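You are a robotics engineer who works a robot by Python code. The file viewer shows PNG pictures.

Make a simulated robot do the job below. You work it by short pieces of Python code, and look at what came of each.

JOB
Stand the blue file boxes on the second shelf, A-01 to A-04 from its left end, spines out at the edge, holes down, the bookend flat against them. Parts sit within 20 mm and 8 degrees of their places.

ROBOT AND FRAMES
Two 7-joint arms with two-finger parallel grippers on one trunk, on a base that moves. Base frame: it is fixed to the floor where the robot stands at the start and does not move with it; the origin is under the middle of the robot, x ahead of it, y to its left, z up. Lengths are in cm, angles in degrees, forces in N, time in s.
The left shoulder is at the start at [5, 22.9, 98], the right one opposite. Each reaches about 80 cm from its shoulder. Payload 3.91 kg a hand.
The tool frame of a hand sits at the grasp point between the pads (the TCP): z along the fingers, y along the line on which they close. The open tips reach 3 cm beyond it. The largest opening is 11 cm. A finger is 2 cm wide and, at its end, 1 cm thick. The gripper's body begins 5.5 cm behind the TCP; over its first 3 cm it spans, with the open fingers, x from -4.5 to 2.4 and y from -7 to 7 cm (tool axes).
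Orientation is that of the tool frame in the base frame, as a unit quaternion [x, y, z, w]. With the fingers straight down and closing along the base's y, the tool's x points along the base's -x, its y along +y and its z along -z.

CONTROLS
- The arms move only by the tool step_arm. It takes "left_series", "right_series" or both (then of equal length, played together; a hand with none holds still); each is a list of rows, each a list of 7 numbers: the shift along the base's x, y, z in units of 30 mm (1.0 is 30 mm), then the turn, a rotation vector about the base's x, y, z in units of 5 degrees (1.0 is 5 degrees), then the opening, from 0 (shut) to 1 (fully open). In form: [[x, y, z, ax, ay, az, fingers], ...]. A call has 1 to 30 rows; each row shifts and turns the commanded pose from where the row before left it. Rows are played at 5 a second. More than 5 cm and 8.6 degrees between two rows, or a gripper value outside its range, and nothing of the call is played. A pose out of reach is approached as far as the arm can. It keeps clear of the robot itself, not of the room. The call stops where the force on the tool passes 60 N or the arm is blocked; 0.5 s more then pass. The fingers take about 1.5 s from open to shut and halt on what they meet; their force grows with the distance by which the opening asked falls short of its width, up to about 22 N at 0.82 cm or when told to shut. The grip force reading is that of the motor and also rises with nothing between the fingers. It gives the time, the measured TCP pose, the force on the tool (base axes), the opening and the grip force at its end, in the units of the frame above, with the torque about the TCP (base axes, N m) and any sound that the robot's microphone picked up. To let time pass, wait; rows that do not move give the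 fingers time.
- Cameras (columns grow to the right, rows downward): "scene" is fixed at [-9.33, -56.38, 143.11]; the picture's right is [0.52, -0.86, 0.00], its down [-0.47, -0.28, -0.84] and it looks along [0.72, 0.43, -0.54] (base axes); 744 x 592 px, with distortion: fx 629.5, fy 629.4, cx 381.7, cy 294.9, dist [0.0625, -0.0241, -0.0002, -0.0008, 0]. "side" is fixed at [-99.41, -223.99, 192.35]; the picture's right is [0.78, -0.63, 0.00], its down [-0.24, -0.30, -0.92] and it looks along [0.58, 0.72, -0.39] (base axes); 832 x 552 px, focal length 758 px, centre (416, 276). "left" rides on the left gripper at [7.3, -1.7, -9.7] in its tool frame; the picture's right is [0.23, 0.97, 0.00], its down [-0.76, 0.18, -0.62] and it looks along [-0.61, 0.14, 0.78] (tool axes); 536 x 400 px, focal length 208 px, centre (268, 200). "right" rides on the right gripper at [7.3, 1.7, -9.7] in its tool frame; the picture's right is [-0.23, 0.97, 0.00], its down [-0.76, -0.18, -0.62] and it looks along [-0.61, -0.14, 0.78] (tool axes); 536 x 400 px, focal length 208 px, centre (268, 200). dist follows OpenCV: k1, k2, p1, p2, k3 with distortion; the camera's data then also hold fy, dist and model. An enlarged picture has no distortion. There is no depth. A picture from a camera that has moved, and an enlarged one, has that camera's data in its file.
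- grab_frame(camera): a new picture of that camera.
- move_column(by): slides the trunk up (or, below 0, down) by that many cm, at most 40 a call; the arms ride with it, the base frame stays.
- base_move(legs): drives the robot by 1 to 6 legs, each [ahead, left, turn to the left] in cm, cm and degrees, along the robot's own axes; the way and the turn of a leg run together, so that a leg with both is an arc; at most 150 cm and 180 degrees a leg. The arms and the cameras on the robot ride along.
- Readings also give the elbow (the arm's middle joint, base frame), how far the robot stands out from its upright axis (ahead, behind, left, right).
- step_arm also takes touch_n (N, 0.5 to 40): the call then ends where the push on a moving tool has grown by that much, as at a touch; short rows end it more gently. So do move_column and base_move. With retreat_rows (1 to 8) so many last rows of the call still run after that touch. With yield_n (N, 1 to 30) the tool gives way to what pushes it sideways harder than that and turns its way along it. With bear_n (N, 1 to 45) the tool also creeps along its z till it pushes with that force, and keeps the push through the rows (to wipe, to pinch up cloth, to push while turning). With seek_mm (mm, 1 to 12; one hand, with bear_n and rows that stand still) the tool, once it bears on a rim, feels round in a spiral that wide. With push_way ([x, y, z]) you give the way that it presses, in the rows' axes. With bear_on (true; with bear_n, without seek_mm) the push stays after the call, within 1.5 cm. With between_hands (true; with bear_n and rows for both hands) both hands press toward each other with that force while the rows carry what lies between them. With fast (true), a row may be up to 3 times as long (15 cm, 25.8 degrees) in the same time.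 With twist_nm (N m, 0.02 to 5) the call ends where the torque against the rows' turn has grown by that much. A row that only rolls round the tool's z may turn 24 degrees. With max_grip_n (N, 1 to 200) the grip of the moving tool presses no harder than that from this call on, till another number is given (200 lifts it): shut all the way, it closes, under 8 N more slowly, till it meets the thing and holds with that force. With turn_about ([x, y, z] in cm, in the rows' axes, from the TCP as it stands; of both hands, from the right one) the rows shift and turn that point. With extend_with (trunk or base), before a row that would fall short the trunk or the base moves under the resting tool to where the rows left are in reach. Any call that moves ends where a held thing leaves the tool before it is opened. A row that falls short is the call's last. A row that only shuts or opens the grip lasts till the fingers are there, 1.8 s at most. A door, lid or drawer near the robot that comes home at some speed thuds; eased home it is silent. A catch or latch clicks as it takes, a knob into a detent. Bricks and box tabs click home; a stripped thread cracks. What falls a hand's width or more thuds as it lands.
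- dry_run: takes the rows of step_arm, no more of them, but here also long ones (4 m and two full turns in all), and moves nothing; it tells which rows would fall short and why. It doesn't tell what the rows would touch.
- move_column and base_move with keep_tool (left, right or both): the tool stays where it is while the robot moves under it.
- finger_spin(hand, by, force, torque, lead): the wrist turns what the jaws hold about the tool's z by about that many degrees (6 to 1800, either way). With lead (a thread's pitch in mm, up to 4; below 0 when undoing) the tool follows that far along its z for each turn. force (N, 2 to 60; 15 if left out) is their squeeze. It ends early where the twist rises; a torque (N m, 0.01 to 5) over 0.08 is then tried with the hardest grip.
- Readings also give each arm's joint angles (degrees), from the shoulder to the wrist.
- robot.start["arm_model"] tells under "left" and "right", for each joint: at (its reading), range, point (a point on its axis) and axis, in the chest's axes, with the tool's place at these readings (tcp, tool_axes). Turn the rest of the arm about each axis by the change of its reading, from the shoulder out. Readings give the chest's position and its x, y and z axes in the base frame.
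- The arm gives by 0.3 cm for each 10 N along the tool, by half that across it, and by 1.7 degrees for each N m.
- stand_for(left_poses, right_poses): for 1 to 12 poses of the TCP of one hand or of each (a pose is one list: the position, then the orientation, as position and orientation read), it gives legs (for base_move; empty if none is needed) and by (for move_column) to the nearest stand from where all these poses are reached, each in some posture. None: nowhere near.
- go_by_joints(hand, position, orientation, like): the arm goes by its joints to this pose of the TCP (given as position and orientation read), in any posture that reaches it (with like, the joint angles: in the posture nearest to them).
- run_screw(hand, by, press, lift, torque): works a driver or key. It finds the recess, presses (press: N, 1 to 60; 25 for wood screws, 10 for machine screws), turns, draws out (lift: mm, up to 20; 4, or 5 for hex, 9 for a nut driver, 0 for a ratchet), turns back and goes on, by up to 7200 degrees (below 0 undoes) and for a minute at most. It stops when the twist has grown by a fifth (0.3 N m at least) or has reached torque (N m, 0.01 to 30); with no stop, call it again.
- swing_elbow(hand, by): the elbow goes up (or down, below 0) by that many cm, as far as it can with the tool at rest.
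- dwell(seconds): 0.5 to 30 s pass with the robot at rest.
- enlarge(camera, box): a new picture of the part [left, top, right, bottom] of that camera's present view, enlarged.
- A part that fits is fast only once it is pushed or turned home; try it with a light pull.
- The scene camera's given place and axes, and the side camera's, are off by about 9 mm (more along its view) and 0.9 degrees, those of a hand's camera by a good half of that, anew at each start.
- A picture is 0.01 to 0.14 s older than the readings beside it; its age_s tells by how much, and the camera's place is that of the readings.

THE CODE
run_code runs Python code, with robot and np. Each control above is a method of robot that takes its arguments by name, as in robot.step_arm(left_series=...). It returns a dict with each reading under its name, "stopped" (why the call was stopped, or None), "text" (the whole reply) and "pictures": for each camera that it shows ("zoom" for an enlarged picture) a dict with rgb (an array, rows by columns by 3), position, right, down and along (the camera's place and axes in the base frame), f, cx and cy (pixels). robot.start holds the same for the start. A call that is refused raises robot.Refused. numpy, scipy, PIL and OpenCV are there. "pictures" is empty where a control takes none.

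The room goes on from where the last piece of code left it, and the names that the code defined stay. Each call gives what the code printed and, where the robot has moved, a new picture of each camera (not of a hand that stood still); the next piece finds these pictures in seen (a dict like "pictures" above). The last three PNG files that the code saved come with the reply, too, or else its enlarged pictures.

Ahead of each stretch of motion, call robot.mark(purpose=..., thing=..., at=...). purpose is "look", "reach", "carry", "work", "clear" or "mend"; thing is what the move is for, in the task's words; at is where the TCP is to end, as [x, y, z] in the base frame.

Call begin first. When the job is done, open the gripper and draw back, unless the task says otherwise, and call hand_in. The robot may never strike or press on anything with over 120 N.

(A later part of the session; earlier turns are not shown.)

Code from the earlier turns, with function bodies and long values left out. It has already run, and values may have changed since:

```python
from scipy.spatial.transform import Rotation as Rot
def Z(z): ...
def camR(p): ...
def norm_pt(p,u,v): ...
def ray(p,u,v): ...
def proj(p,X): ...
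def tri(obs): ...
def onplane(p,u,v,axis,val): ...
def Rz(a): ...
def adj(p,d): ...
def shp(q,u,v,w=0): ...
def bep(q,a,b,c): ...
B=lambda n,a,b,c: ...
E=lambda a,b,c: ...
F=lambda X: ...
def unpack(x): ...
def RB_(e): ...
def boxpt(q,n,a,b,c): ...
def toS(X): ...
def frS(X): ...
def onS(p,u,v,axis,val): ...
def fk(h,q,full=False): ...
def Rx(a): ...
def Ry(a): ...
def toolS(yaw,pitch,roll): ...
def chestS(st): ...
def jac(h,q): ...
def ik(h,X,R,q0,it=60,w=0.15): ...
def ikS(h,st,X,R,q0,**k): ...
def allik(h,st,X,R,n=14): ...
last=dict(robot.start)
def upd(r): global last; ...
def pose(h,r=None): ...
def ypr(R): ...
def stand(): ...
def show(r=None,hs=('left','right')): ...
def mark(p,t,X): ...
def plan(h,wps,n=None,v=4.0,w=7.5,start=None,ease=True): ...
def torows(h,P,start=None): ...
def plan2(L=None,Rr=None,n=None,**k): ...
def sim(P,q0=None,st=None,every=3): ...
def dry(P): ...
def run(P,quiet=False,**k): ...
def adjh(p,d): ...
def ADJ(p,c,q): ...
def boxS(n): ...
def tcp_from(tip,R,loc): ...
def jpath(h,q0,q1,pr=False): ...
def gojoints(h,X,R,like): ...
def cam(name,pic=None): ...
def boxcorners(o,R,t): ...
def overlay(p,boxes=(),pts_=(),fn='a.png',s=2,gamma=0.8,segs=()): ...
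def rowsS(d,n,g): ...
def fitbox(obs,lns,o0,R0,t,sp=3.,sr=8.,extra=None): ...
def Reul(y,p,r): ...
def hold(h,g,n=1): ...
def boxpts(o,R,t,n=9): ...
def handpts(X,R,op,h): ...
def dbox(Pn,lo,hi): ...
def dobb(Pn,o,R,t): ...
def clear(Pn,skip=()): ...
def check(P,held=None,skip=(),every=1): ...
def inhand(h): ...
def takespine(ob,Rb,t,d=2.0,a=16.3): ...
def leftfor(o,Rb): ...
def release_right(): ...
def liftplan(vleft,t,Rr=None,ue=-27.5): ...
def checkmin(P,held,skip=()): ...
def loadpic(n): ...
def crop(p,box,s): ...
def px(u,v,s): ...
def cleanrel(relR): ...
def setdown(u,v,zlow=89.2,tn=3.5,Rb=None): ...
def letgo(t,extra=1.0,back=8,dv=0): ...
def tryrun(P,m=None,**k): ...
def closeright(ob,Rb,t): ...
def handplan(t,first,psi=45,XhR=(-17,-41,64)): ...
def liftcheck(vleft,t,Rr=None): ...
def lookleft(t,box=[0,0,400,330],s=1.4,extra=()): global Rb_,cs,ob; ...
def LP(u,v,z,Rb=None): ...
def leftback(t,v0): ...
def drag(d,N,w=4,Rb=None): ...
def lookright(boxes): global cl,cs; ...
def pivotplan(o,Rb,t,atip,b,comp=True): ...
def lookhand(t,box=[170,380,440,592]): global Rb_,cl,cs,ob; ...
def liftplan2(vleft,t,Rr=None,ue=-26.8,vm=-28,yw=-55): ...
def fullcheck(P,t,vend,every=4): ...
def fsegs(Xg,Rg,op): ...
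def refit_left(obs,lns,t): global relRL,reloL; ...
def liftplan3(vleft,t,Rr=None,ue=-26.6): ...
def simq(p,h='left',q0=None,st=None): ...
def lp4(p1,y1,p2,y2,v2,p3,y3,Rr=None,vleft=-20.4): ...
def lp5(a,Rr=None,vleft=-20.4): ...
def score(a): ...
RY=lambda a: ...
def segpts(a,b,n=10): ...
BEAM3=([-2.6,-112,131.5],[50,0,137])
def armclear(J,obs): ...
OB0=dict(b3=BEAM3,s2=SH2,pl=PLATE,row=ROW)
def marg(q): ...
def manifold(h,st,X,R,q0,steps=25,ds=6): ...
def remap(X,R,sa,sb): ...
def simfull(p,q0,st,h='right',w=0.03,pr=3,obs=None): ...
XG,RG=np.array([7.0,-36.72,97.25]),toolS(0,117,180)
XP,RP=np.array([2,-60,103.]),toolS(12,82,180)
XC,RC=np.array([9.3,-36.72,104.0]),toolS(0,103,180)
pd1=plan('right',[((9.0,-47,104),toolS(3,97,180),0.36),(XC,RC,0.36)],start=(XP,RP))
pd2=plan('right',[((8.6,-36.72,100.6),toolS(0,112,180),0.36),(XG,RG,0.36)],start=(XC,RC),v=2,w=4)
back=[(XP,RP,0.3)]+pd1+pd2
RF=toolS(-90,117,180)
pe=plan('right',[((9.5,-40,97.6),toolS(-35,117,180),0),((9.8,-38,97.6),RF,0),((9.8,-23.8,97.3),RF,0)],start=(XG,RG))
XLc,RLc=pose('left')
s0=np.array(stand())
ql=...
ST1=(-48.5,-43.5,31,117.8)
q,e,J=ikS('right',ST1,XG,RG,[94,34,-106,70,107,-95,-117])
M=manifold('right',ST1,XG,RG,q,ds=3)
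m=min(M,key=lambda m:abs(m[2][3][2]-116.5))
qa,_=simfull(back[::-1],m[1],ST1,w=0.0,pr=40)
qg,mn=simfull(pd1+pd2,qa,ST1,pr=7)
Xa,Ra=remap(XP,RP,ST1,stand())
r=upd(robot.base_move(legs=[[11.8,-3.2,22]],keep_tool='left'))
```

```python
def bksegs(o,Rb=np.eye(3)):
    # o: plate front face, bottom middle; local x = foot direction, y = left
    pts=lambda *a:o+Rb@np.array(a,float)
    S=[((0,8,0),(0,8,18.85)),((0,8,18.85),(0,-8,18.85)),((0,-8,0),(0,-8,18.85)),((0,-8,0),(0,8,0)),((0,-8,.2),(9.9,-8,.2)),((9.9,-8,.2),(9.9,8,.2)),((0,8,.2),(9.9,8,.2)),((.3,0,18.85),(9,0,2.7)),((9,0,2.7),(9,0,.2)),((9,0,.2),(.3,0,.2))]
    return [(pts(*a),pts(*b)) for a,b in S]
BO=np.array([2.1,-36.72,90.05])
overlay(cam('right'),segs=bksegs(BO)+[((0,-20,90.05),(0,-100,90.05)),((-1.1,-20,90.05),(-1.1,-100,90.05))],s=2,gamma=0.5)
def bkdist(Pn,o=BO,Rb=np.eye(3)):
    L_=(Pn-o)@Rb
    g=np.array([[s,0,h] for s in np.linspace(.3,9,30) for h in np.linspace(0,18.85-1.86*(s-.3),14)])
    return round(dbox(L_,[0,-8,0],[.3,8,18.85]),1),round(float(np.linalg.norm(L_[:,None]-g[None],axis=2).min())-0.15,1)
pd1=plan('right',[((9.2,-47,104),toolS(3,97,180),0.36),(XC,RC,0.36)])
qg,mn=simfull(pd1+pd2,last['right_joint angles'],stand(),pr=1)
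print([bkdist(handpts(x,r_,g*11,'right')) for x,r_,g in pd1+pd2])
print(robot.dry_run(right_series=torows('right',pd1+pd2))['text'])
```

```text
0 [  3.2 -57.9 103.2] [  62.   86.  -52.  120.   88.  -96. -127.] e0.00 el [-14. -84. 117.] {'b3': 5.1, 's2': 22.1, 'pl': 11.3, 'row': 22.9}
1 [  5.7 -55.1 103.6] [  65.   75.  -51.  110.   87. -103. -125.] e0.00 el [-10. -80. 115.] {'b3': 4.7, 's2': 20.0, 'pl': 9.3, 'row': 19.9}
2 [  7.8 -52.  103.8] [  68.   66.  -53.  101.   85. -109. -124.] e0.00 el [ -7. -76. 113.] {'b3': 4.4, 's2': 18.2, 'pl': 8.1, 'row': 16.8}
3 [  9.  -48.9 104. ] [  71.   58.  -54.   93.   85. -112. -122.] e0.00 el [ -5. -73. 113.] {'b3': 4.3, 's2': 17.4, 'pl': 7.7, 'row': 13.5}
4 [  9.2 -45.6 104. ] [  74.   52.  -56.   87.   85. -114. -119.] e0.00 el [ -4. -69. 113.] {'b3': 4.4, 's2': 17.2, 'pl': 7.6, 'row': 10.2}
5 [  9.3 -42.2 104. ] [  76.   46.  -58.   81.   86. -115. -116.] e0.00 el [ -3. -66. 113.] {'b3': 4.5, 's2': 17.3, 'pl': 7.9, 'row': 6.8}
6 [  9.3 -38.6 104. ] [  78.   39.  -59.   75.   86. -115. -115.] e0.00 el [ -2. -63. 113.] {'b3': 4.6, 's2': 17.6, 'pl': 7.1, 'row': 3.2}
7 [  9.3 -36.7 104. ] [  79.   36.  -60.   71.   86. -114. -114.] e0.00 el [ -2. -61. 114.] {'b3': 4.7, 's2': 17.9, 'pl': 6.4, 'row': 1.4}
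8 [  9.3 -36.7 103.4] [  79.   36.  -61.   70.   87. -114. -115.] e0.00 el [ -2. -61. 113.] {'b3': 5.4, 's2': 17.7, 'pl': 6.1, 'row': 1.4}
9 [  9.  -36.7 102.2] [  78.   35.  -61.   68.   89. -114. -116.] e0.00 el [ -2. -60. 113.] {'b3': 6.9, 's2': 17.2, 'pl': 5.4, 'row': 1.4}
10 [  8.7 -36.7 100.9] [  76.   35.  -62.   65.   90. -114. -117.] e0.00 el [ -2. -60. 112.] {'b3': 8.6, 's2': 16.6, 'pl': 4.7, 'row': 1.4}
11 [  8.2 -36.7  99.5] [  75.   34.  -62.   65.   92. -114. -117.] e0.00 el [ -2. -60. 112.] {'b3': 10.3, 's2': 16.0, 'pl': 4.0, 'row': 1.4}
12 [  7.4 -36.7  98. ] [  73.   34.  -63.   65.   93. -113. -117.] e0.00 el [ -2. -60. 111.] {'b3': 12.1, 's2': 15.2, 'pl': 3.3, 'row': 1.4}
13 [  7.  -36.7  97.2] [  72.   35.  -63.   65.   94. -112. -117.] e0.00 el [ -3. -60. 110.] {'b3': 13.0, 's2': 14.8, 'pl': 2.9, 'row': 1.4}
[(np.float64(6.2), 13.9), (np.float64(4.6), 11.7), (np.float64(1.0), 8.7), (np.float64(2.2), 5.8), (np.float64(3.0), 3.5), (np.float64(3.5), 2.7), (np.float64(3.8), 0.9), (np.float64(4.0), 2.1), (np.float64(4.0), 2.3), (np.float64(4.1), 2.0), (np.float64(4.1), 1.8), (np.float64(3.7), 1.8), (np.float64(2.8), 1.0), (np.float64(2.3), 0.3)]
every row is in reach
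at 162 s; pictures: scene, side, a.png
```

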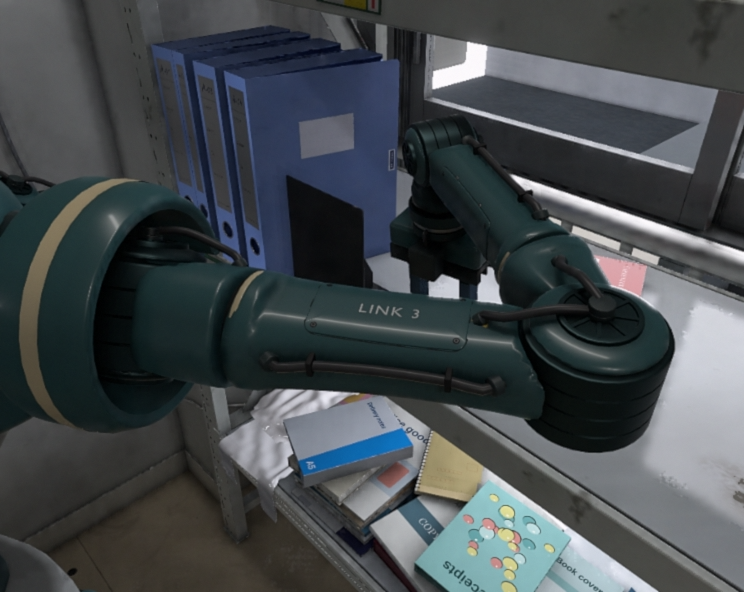

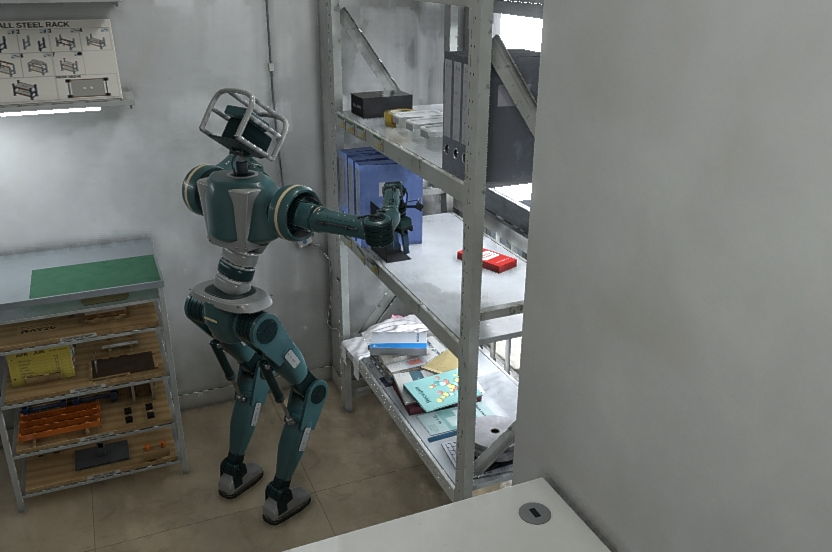

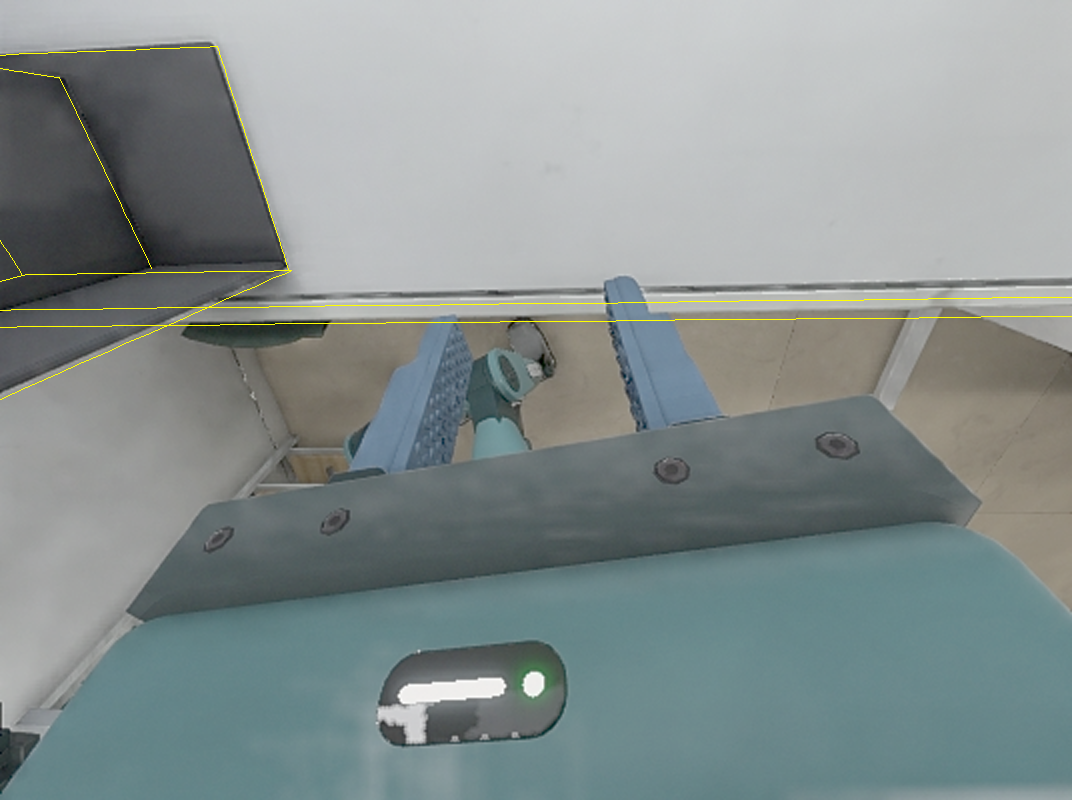

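```python
XC=np.array([9.6,-36.72,104.2]);RC=toolS(0,102,180)
pd1=plan('right',[((8.0,-55,103.6),toolS(6,91,180),0.42),((9.8,-46,104.2),toolS(2,98,180),0.38),(XC,RC,0.36)])
print([bkdist(handpts(x,r_,g*11,'right')) for x,r_,g in pd1])
d=robot.dry_run(right_series=torows('right',pd1));print(d['text'])
if 'every row' in d['text']:
    mark('reach','bookend',XG);r=run({'right':pd1})
    overlay(cam('right'),segs=bksegs(BO),s=2,gamma=0.5)
    f=robot.grab_frame(camera='left');overlay(cam('left',f['pictures']['left']),segs=bksegs(BO),s=2,gamma=0.6,fn='b.png')
```

```text
[(np.float64(6.9), 14.5), (np.float64(5.4), 13.2), (np.float64(2.7), 10.3), (np.float64(2.8), 6.9), (np.float64(3.7), 4.3), (np.float64(4.0), 3.0), (np.float64(4.2), 1.4), (np.float64(4.3), 2.3)]
every row is in reach
t 164.5 stopped None stand [-48.7 -42.6  30.9 117.6]
right [  9.69 -36.68 104.28] ypr [179.78  77.94  -0.75] F [-0.05  0.19  0.2 ] T [-0.   -0.03  0.02] w 3.94 gf 0.0 q [  86.   38.  -74.   71.   94. -108. -115.] el [ -2. -62. 117.]
>> right joints allow a turn about the tool's z of: [290.0, -50.0]
>> stops so far: 1
at 165 s; pictures: scene, right, side, a.png, b.png
```

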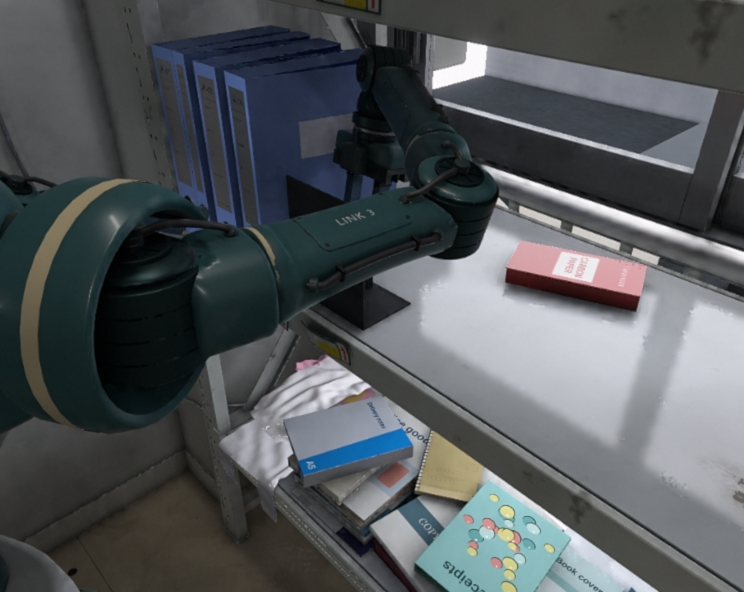

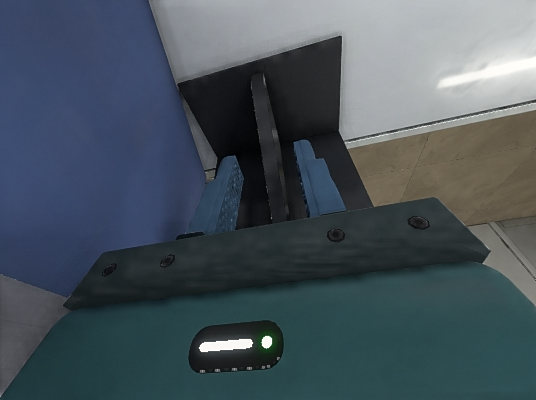

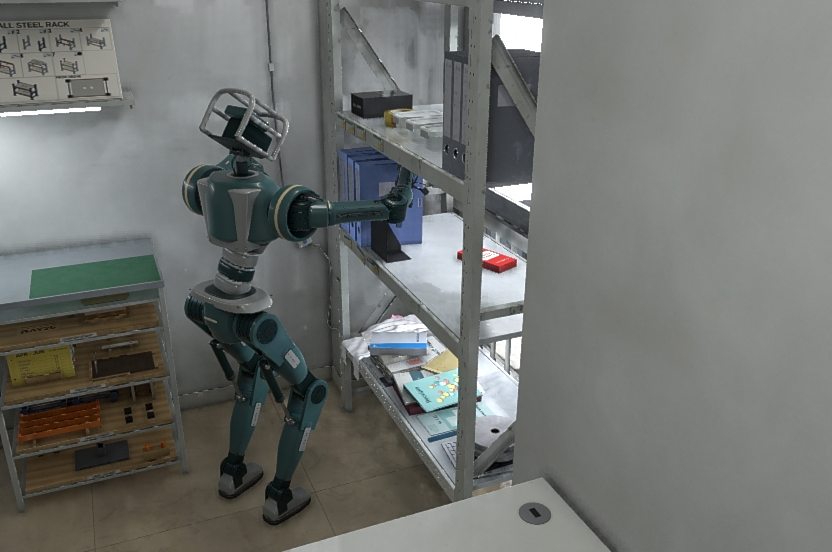

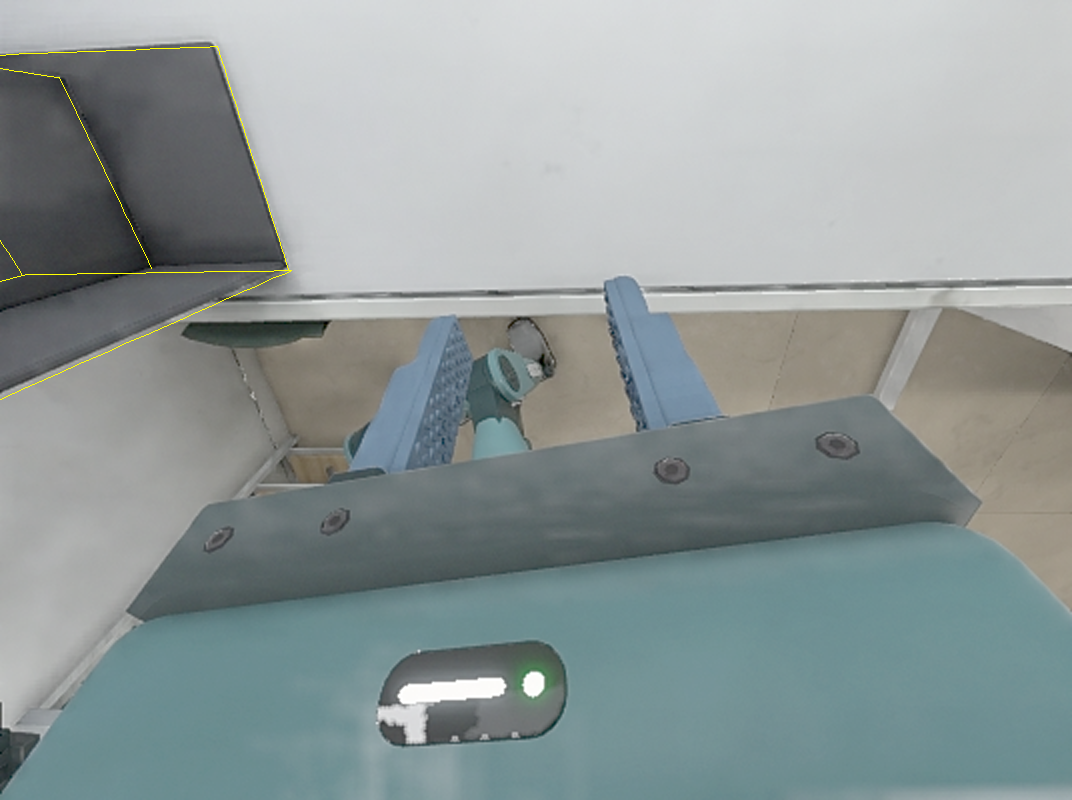

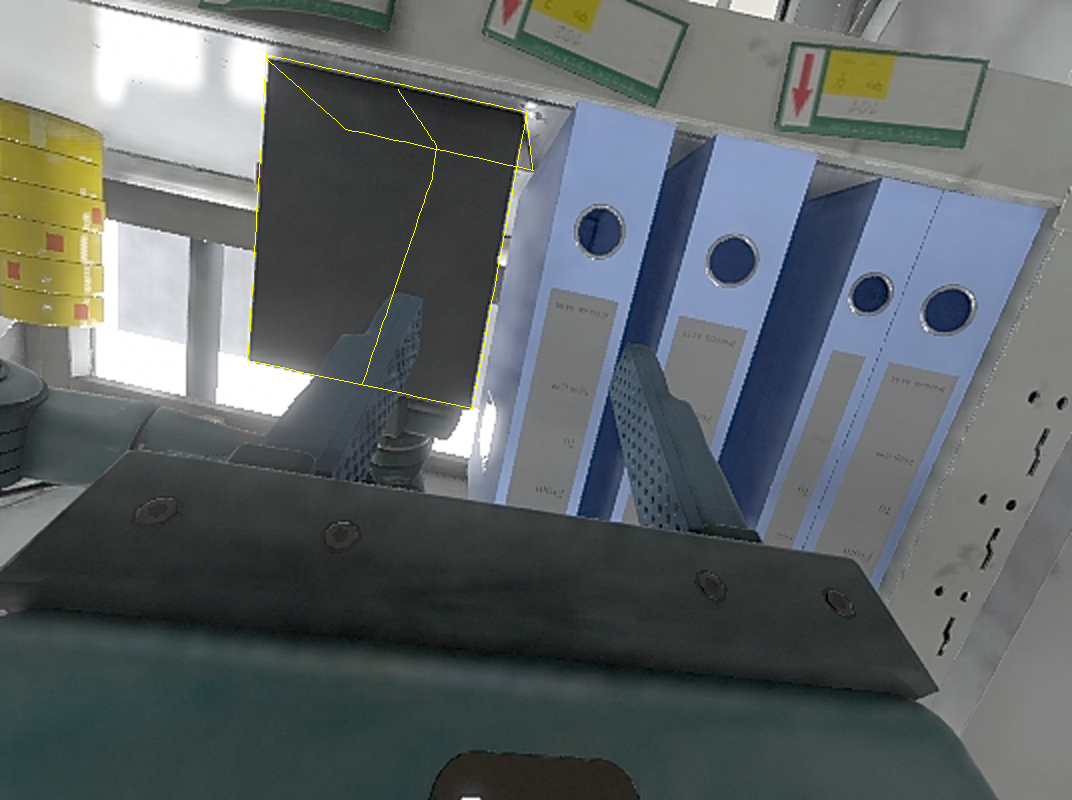

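```python
z=robot.enlarge(camera='right',box=[140,20,400,240]);c5=cam('right',Z(z));overlay(c5,segs=bksegs(BO),s=2,gamma=0.5)
```

```text
at 165 s; pictures: a.png
```

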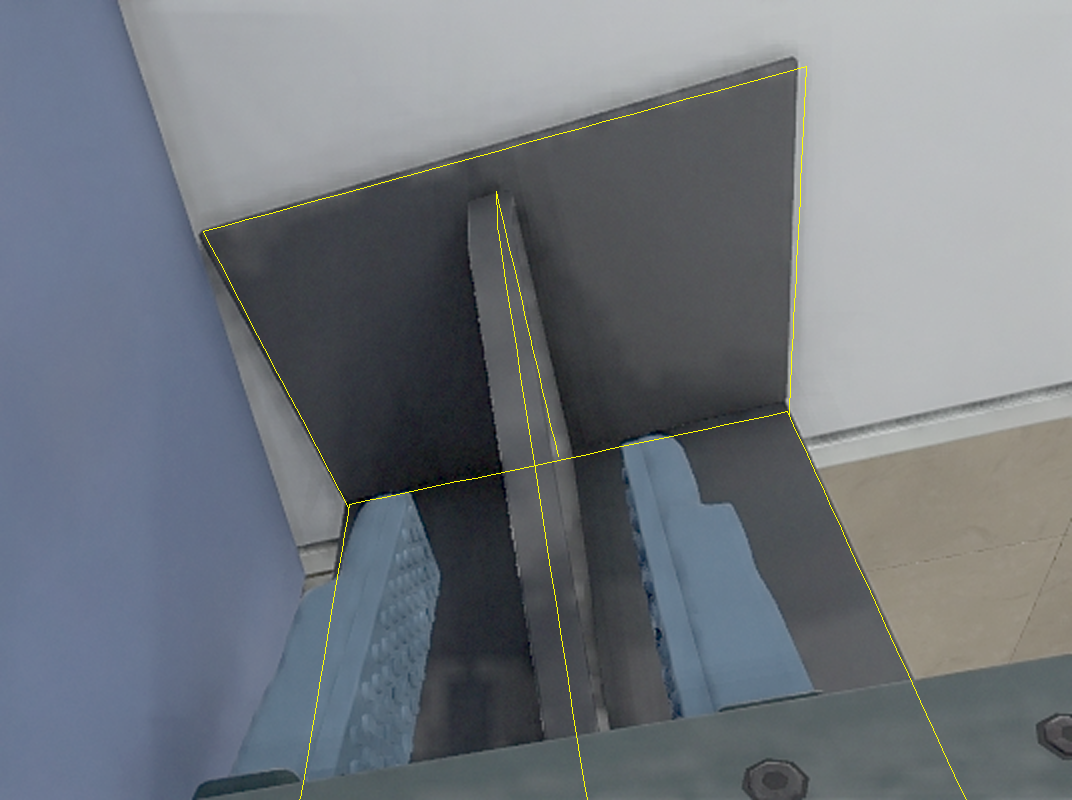

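```python
XG,RG=np.array([7.05,-36.62,97.35]),toolS(0.5,117,180)
pd2=plan('right',[((8.7,-36.62,100.6),toolS(0.5,112,180),0.3),(XG,RG,0.26)],v=2,w=4)
d=robot.dry_run(right_series=torows('right',pd2));print(d['text'])
if 'every row' in d['text']:
    mark('reach','bookend',XG);r=run({'right':pd2},touch_n=4)
```

```text
every row is in reach
t 168.0 stopped None stand [-48.7 -42.6  30.9 117.6]
right [  6.99 -36.55  97.12] ypr [-179.61   62.96    0.31] F [-0.04 -0.22  0.1 ] T [ 0.02 -0.05  0.02] w 2.91 gf 0.0 q [  78.   36.  -75.   65.  102. -107. -118.] el [ -2. -61. 112.]
>> right joints allow a turn about the tool's z of: [290.0, -50.0]
>> stops so far: 1
at 168 s; pictures: scene, right, side
```

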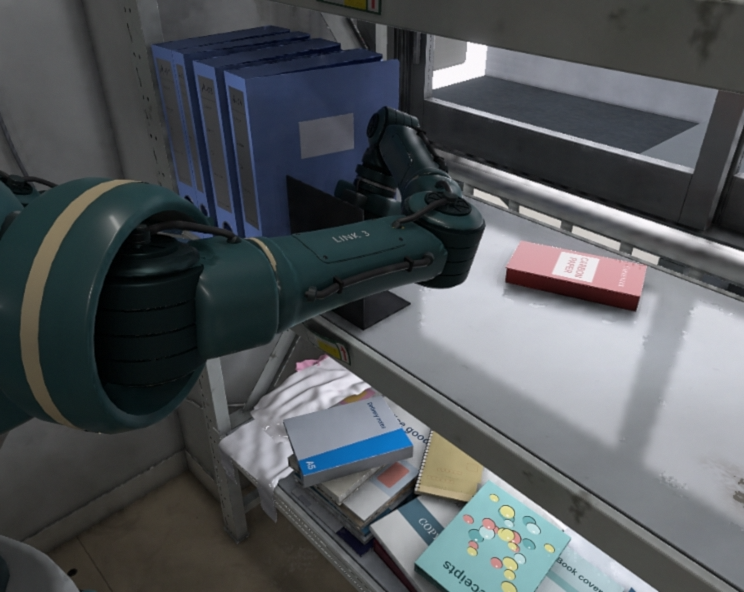

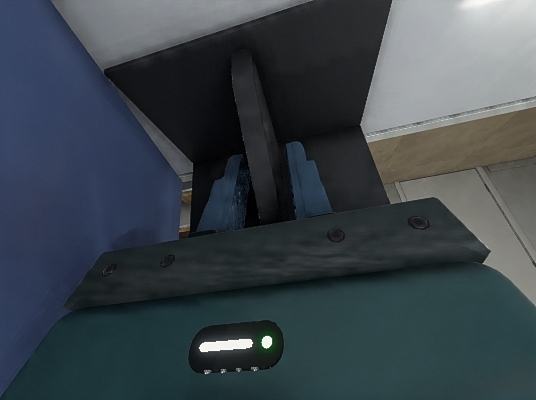

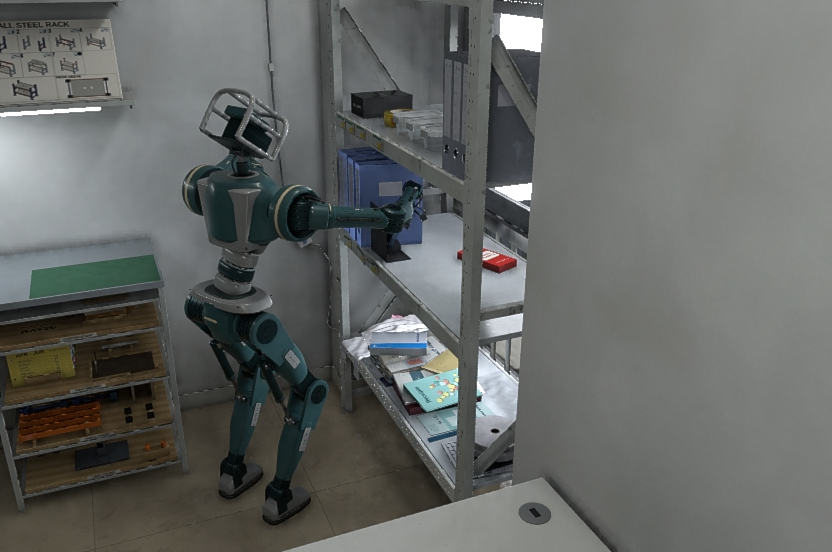

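```python
X,R=pose('right');BO=np.array([2.15,-36.65,90.05]);BR=Rz(0.5)
bo_rel=(BO-X)@R;bR_rel=R.T@BR
mark('carry','bookend',X+[0.3,-1.0,1.0])
p=[(X,R,0)]+[(X+d_,R,0) for d_ in([0,0,0.3],[0.1,-0.3,0.7],[0.3,-1.0,1.0])]
r=run({'right':p})
X,R=pose('right');bo,bR=X+R@bo_rel,R@bR_rel;print(bo)
f=robot.grab_frame(camera='left');overlay(cam('left',f['pictures']['left']),segs=bksegs(bo,bR),s=2,gamma=0.6,fn='b.png')
overlay(cam('right',r['pictures']['right']),segs=bksegs(bo,bR),s=2,gamma=0.5)
```

```text
t 169.7 stopped None stand [-48.6 -42.6  30.9 117.6]
right [  7.22 -37.71  98.15] ypr [-179.4   63.3    0.4] F [-0.18  0.26 -7.  ] T [ 0.01 -0.18 -0.01] w 1.2 gf 22.0 q [  79.   38.  -74.   66.  102. -108. -118.] el [ -2. -62. 113.]
>> right joints allow a turn about the tool's z of: [290.0, -50.0]
>> stops so far: 1
[  2.42 -37.83  91.05]
Traceback (most recent call last):
  File "code117", line 8, in <module>
    overlay(cam('right',r['pictures']['right']),segs=bksegs(bo,bR),s=2,gamma=0.5)
                        ~~~~~~~~~~~~~^^^^^^^^^
KeyError: 'right'
at 170 s; pictures: scene, right, side, b.png
```

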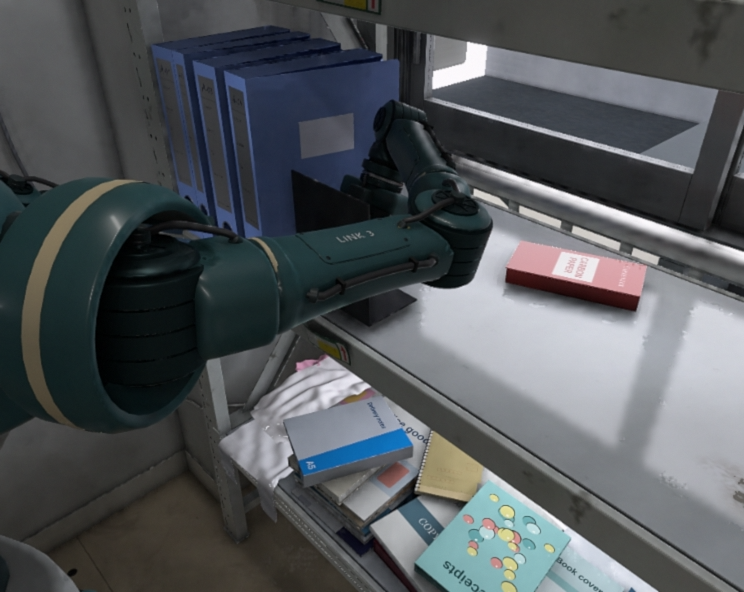

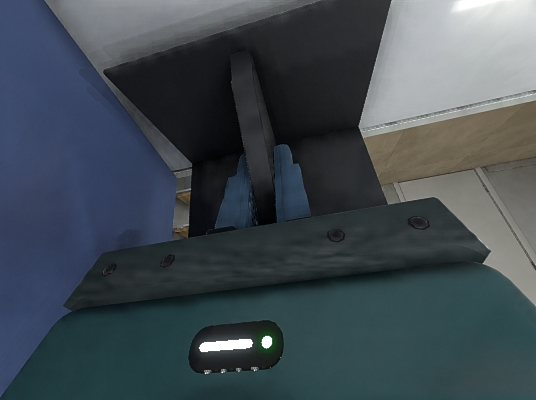

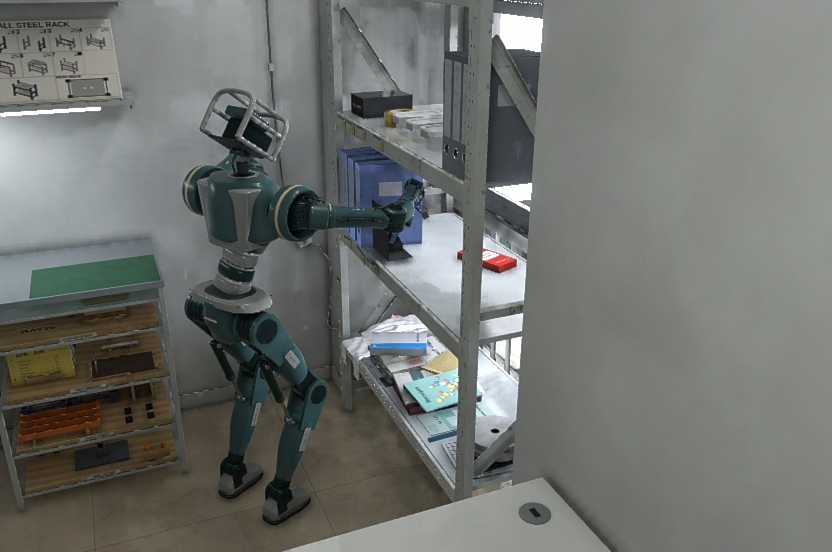

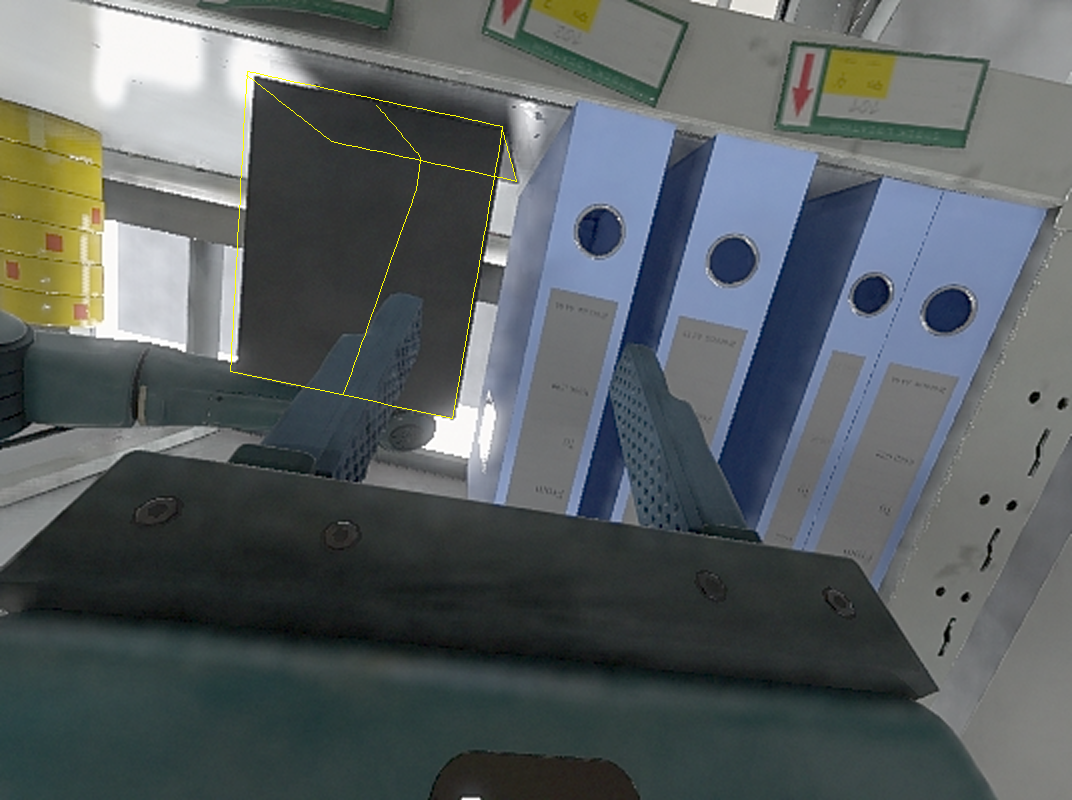

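```python
def BKP(u,v,z,yaw,lean=0):
    Rb=Rz(yaw)@Ry(lean);R=Rb@bR_rel.T;return (np.array([u,v,z])-R@bo_rel,R,0)
def BKT(u,v,z,yaw):
    R=Rz(yaw)@bR_rel.T;return (np.array([u,v,z]),R,0)
pe=plan('right',[BKT(8.8,-40.0,98.15,-28),BKT(9.8,-39.6,98.1,-60),BKP(9.7,-32.0,90.7,-90)],w=7)
def bkpts(o,Rb): return np.concatenate([np.linspace(a,b,12) for a,b in bksegs(o,Rb)])
q=np.array(last['right_joint angles'])
for x,r_,g in pe:
    q,e,J=ikS('right',stand(),x,r_,q,it=8,w=0.03);B=bkpts(x+r_@bo_rel,r_@bR_rel)
    H=handpts(x,r_,1.2,'right')
    print(np.round(x,1),np.round(q),'lid %.1f'%np.min(-25.75-0.231*(B[:,0]+0.7)-B[:,1]),'hand-lid %.1f'%np.min(-25.75-0.231*(H[:,0]+0.7)-H[:,1]),'umin %.1f'%B[:,0].min(),'fore %.1f'%(np.linalg.norm(segpts(J[3],J[5],20)[:,None]-B[None],axis=2).min()-4.3),np.round(J[3]))
push=plan('right',[BKP(9.7,-18.5,90.5,-90)],start=pe[-1][:2])
d=robot.dry_run(right_series=torows('right',pe+push));print(d['text'])
if 'every row' in d['text']:
    mark('carry','bookend',push[-1][0]);r=run({'right':pe})
    def lookbk():
        global bo,bR,cL,cR
        X,R=pose('right');bo,bR=X+R@bo_rel,R@bR_rel;print('bookend',bo,Rot.from_matrix(bR).as_euler('ZYX',degrees=True))
        cL=cam('left',robot.grab_frame(camera='left')['pictures']['left']);overlay(cL,segs=bksegs(bo,bR),s=2,gamma=0.6,fn='b.png')
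        cR=cam('right',robot.grab_frame(camera='right')['pictures']['right']);overlay(cR,segs=bksegs(bo,bR),s=2,gamma=0.5)
    lookbk()
```

```text
[  7.4 -38.1  98.2] [  78.   39.  -74.   67.  102. -107. -115.] lid 1.6 hand-lid 2.2 umin 2.1 fore 3.6 [ -2. -63. 113.]
[  7.9 -38.9  98.2] [  78.   42.  -73.   68.  103. -105. -110.] lid 2.8 hand-lid 3.6 umin 1.7 fore 4.8 [ -2. -64. 113.]
[  8.3 -39.6  98.2] [  77.   44.  -72.   70.  104. -103. -104.] lid 3.3 hand-lid 4.4 umin 1.3 fore 6.0 [ -2. -65. 113.]
[  8.6 -39.9  98.2] [  76.   46.  -71.   72.  105. -100.  -98.] lid 3.1 hand-lid 4.7 umin 0.9 fore 7.3 [ -3. -66. 113.]
[  8.9 -40.   98.1] [ 76.  48. -71.  73. 105. -97. -92.] lid 2.7 hand-lid 4.7 umin 0.6 fore 8.5 [ -3. -67. 113.]
[  9.2 -40.   98.1] [ 75.  50. -70.  75. 106. -94. -86.] lid 2.4 hand-lid 4.7 umin 0.4 fore 9.6 [ -3. -68. 113.]
[  9.5 -39.9  98.1] [ 74.  51. -69.  77. 105. -91. -79.] lid 2.2 hand-lid 4.9 umin 0.4 fore 9.7 [ -3. -69. 113.]
[  9.7 -39.8  98.1] [ 74.  53. -69.  79. 105. -87. -72.] lid 2.1 hand-lid 5.0 umin 0.4 fore 9.7 [ -4. -70. 113.]
[  9.8 -39.6  98.1] [ 73.  54. -69.  82. 104. -84. -65.] lid 2.2 hand-lid 5.3 umin 0.4 fore 9.7 [ -4. -71. 113.]
[  9.8 -39.4  98.1] [ 72.  56. -69.  85. 102. -81. -57.] lid 2.3 hand-lid 5.6 umin 0.5 fore 9.7 [ -4. -71. 113.]
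[  9.8 -38.9  98. ] [ 72.  57. -69.  88. 100. -77. -49.] lid 2.3 hand-lid 5.7 umin 0.7 fore 9.7 [ -4. -72. 112.]
[  9.8 -38.1  97.9] [ 72.  57. -69.  90.  97. -74. -40.] lid 2.2 hand-lid 5.7 umin 1.0 fore 9.7 [ -5. -72. 112.]
[  9.8 -37.3  97.8] [ 72.  57. -70.  92.  94. -72. -31.] lid 2.0 hand-lid 5.6 umin 1.4 fore 9.7 [ -5. -72. 112.]
[  9.8 -36.8  97.8] [ 72.  57. -70.  93.  92. -70. -26.] lid 2.0 hand-lid 5.6 umin 1.7 fore 9.7 [ -4. -72. 112.]
every row is in reach
t 173.3 stopped None stand [-48.6 -42.6  30.9 117.6]
right [  9.98 -36.8   97.86] ypr [90.6  62.55  0.8 ] F [ 0.11  0.34 -7.6 ] T [-0.16 -0.   -0.02] w 1.2 gf 22.1 q [ 73.  57. -72.  93.  93. -70. -26.] el [ -4. -72. 113.]
>> right joints allow a turn about the tool's z of: [190.0, -140.0]
>> stops so far: 1
bookend [  9.87 -31.9   90.82] [-89.73   0.4   -0.23]
at 173 s; pictures: scene, right, side, b.png, a.png
```

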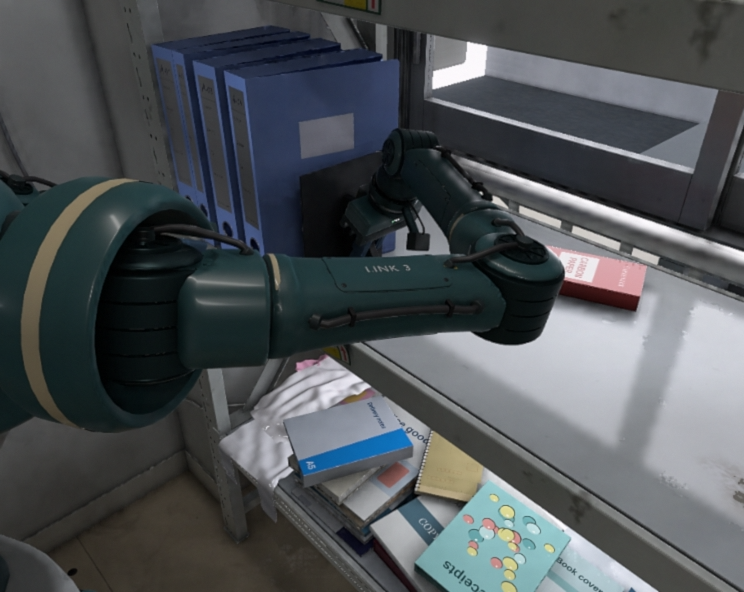

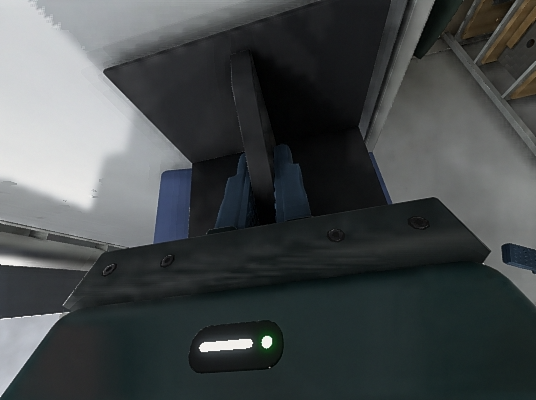

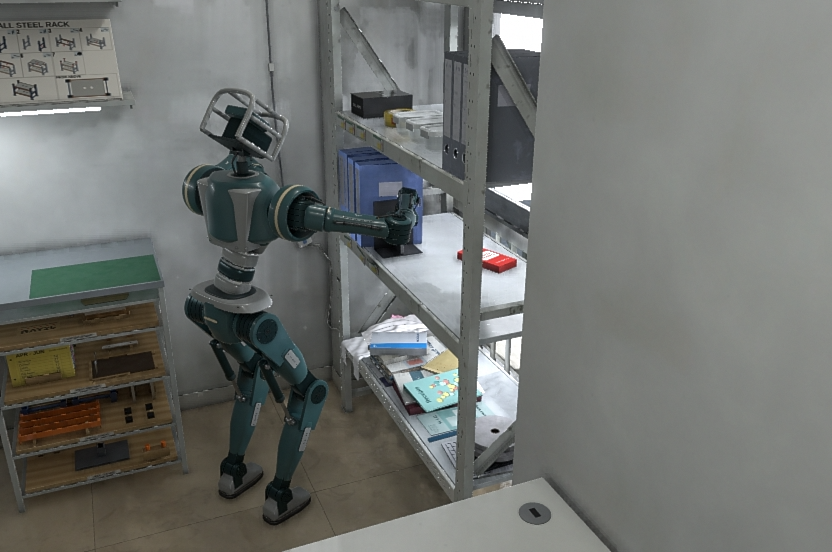

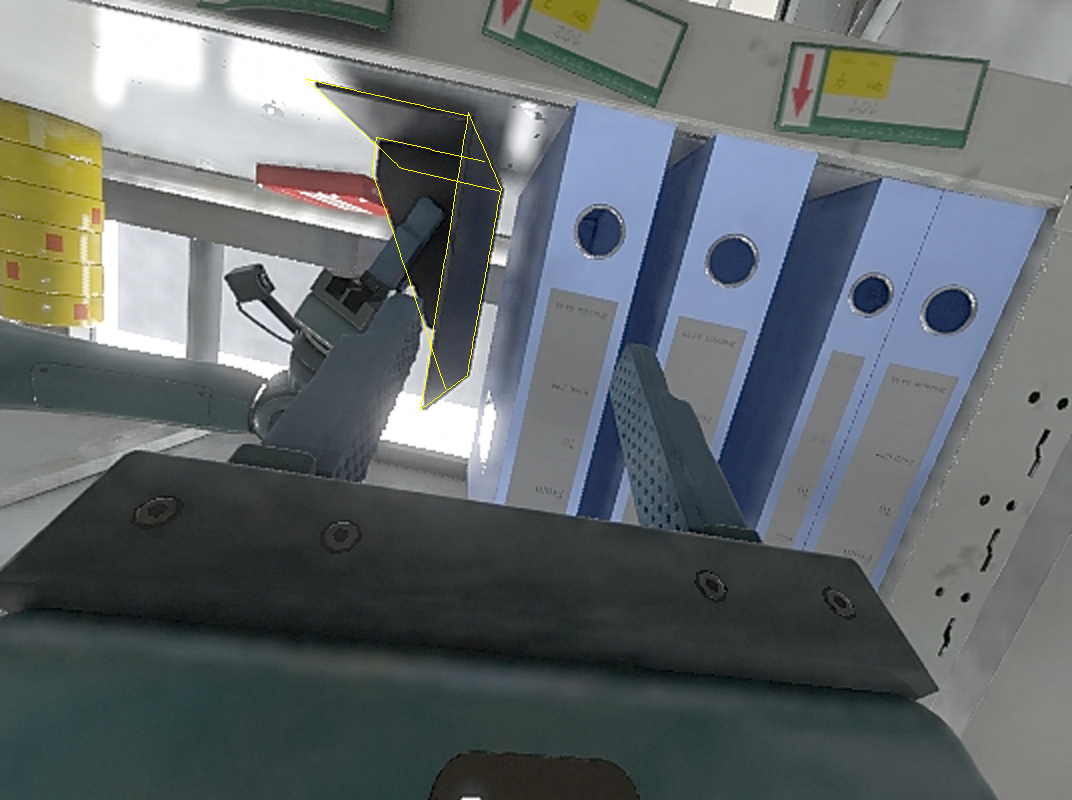

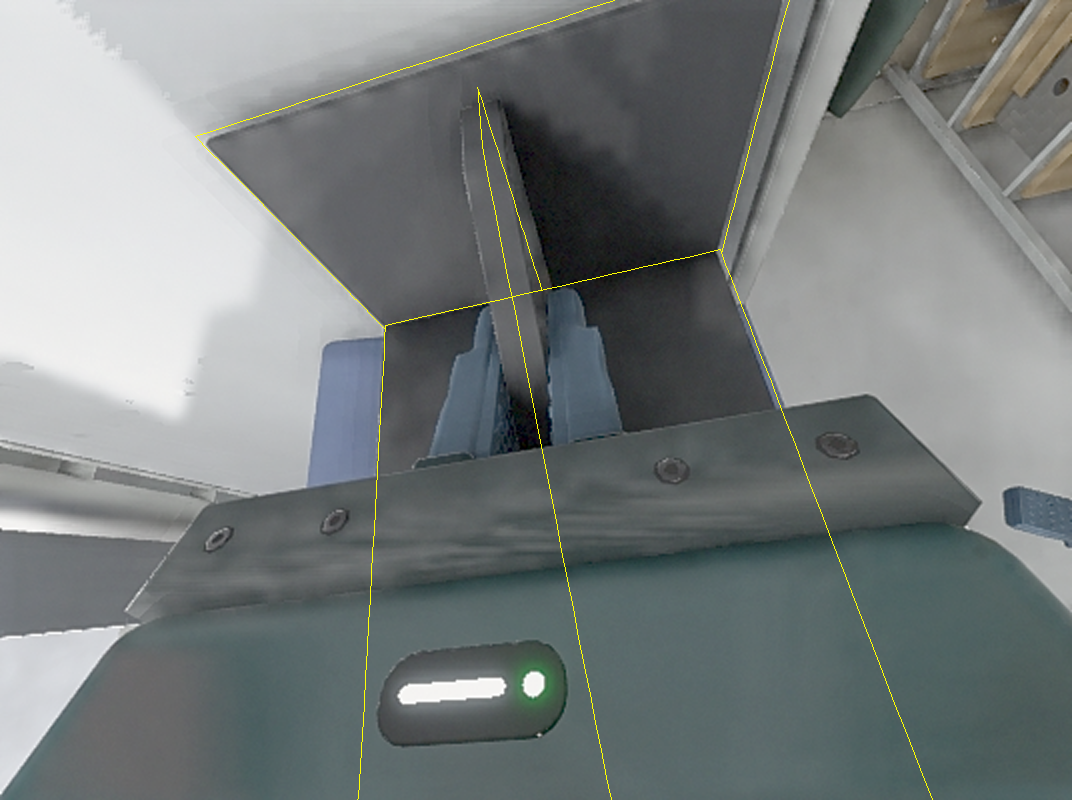

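```python
T1=BKP(9.7,-23.0,90.55,-90)
push=plan('right',[T1],v=0.9)
mark('work','bookend',BKP(9.7,-19,90.5,-90)[0]);r=run({'right':push},touch_n=5);lookbk()
```

```text
t 177.6 stopped None stand [-48.6 -42.6  30.9 117.6]
right [  9.7  -27.84  97.46] ypr [89.31 62.74  0.27] F [-0.24 -2.14 -7.3 ] T [-0.25  0.05 -0.14] w 1.2 gf 21.8 q [ 75.  42. -73.  83.  87. -70. -20.] el [ -3. -64. 112.]
>> right joints allow a turn about the tool's z of: [190.0, -150.0]
>> heard: thud
>> stops so far: 1
bookend [  9.7  -22.97  90.41] [-90.55   0.22   0.02]
at 178 s; pictures: scene, right, side, b.png, a.png
```

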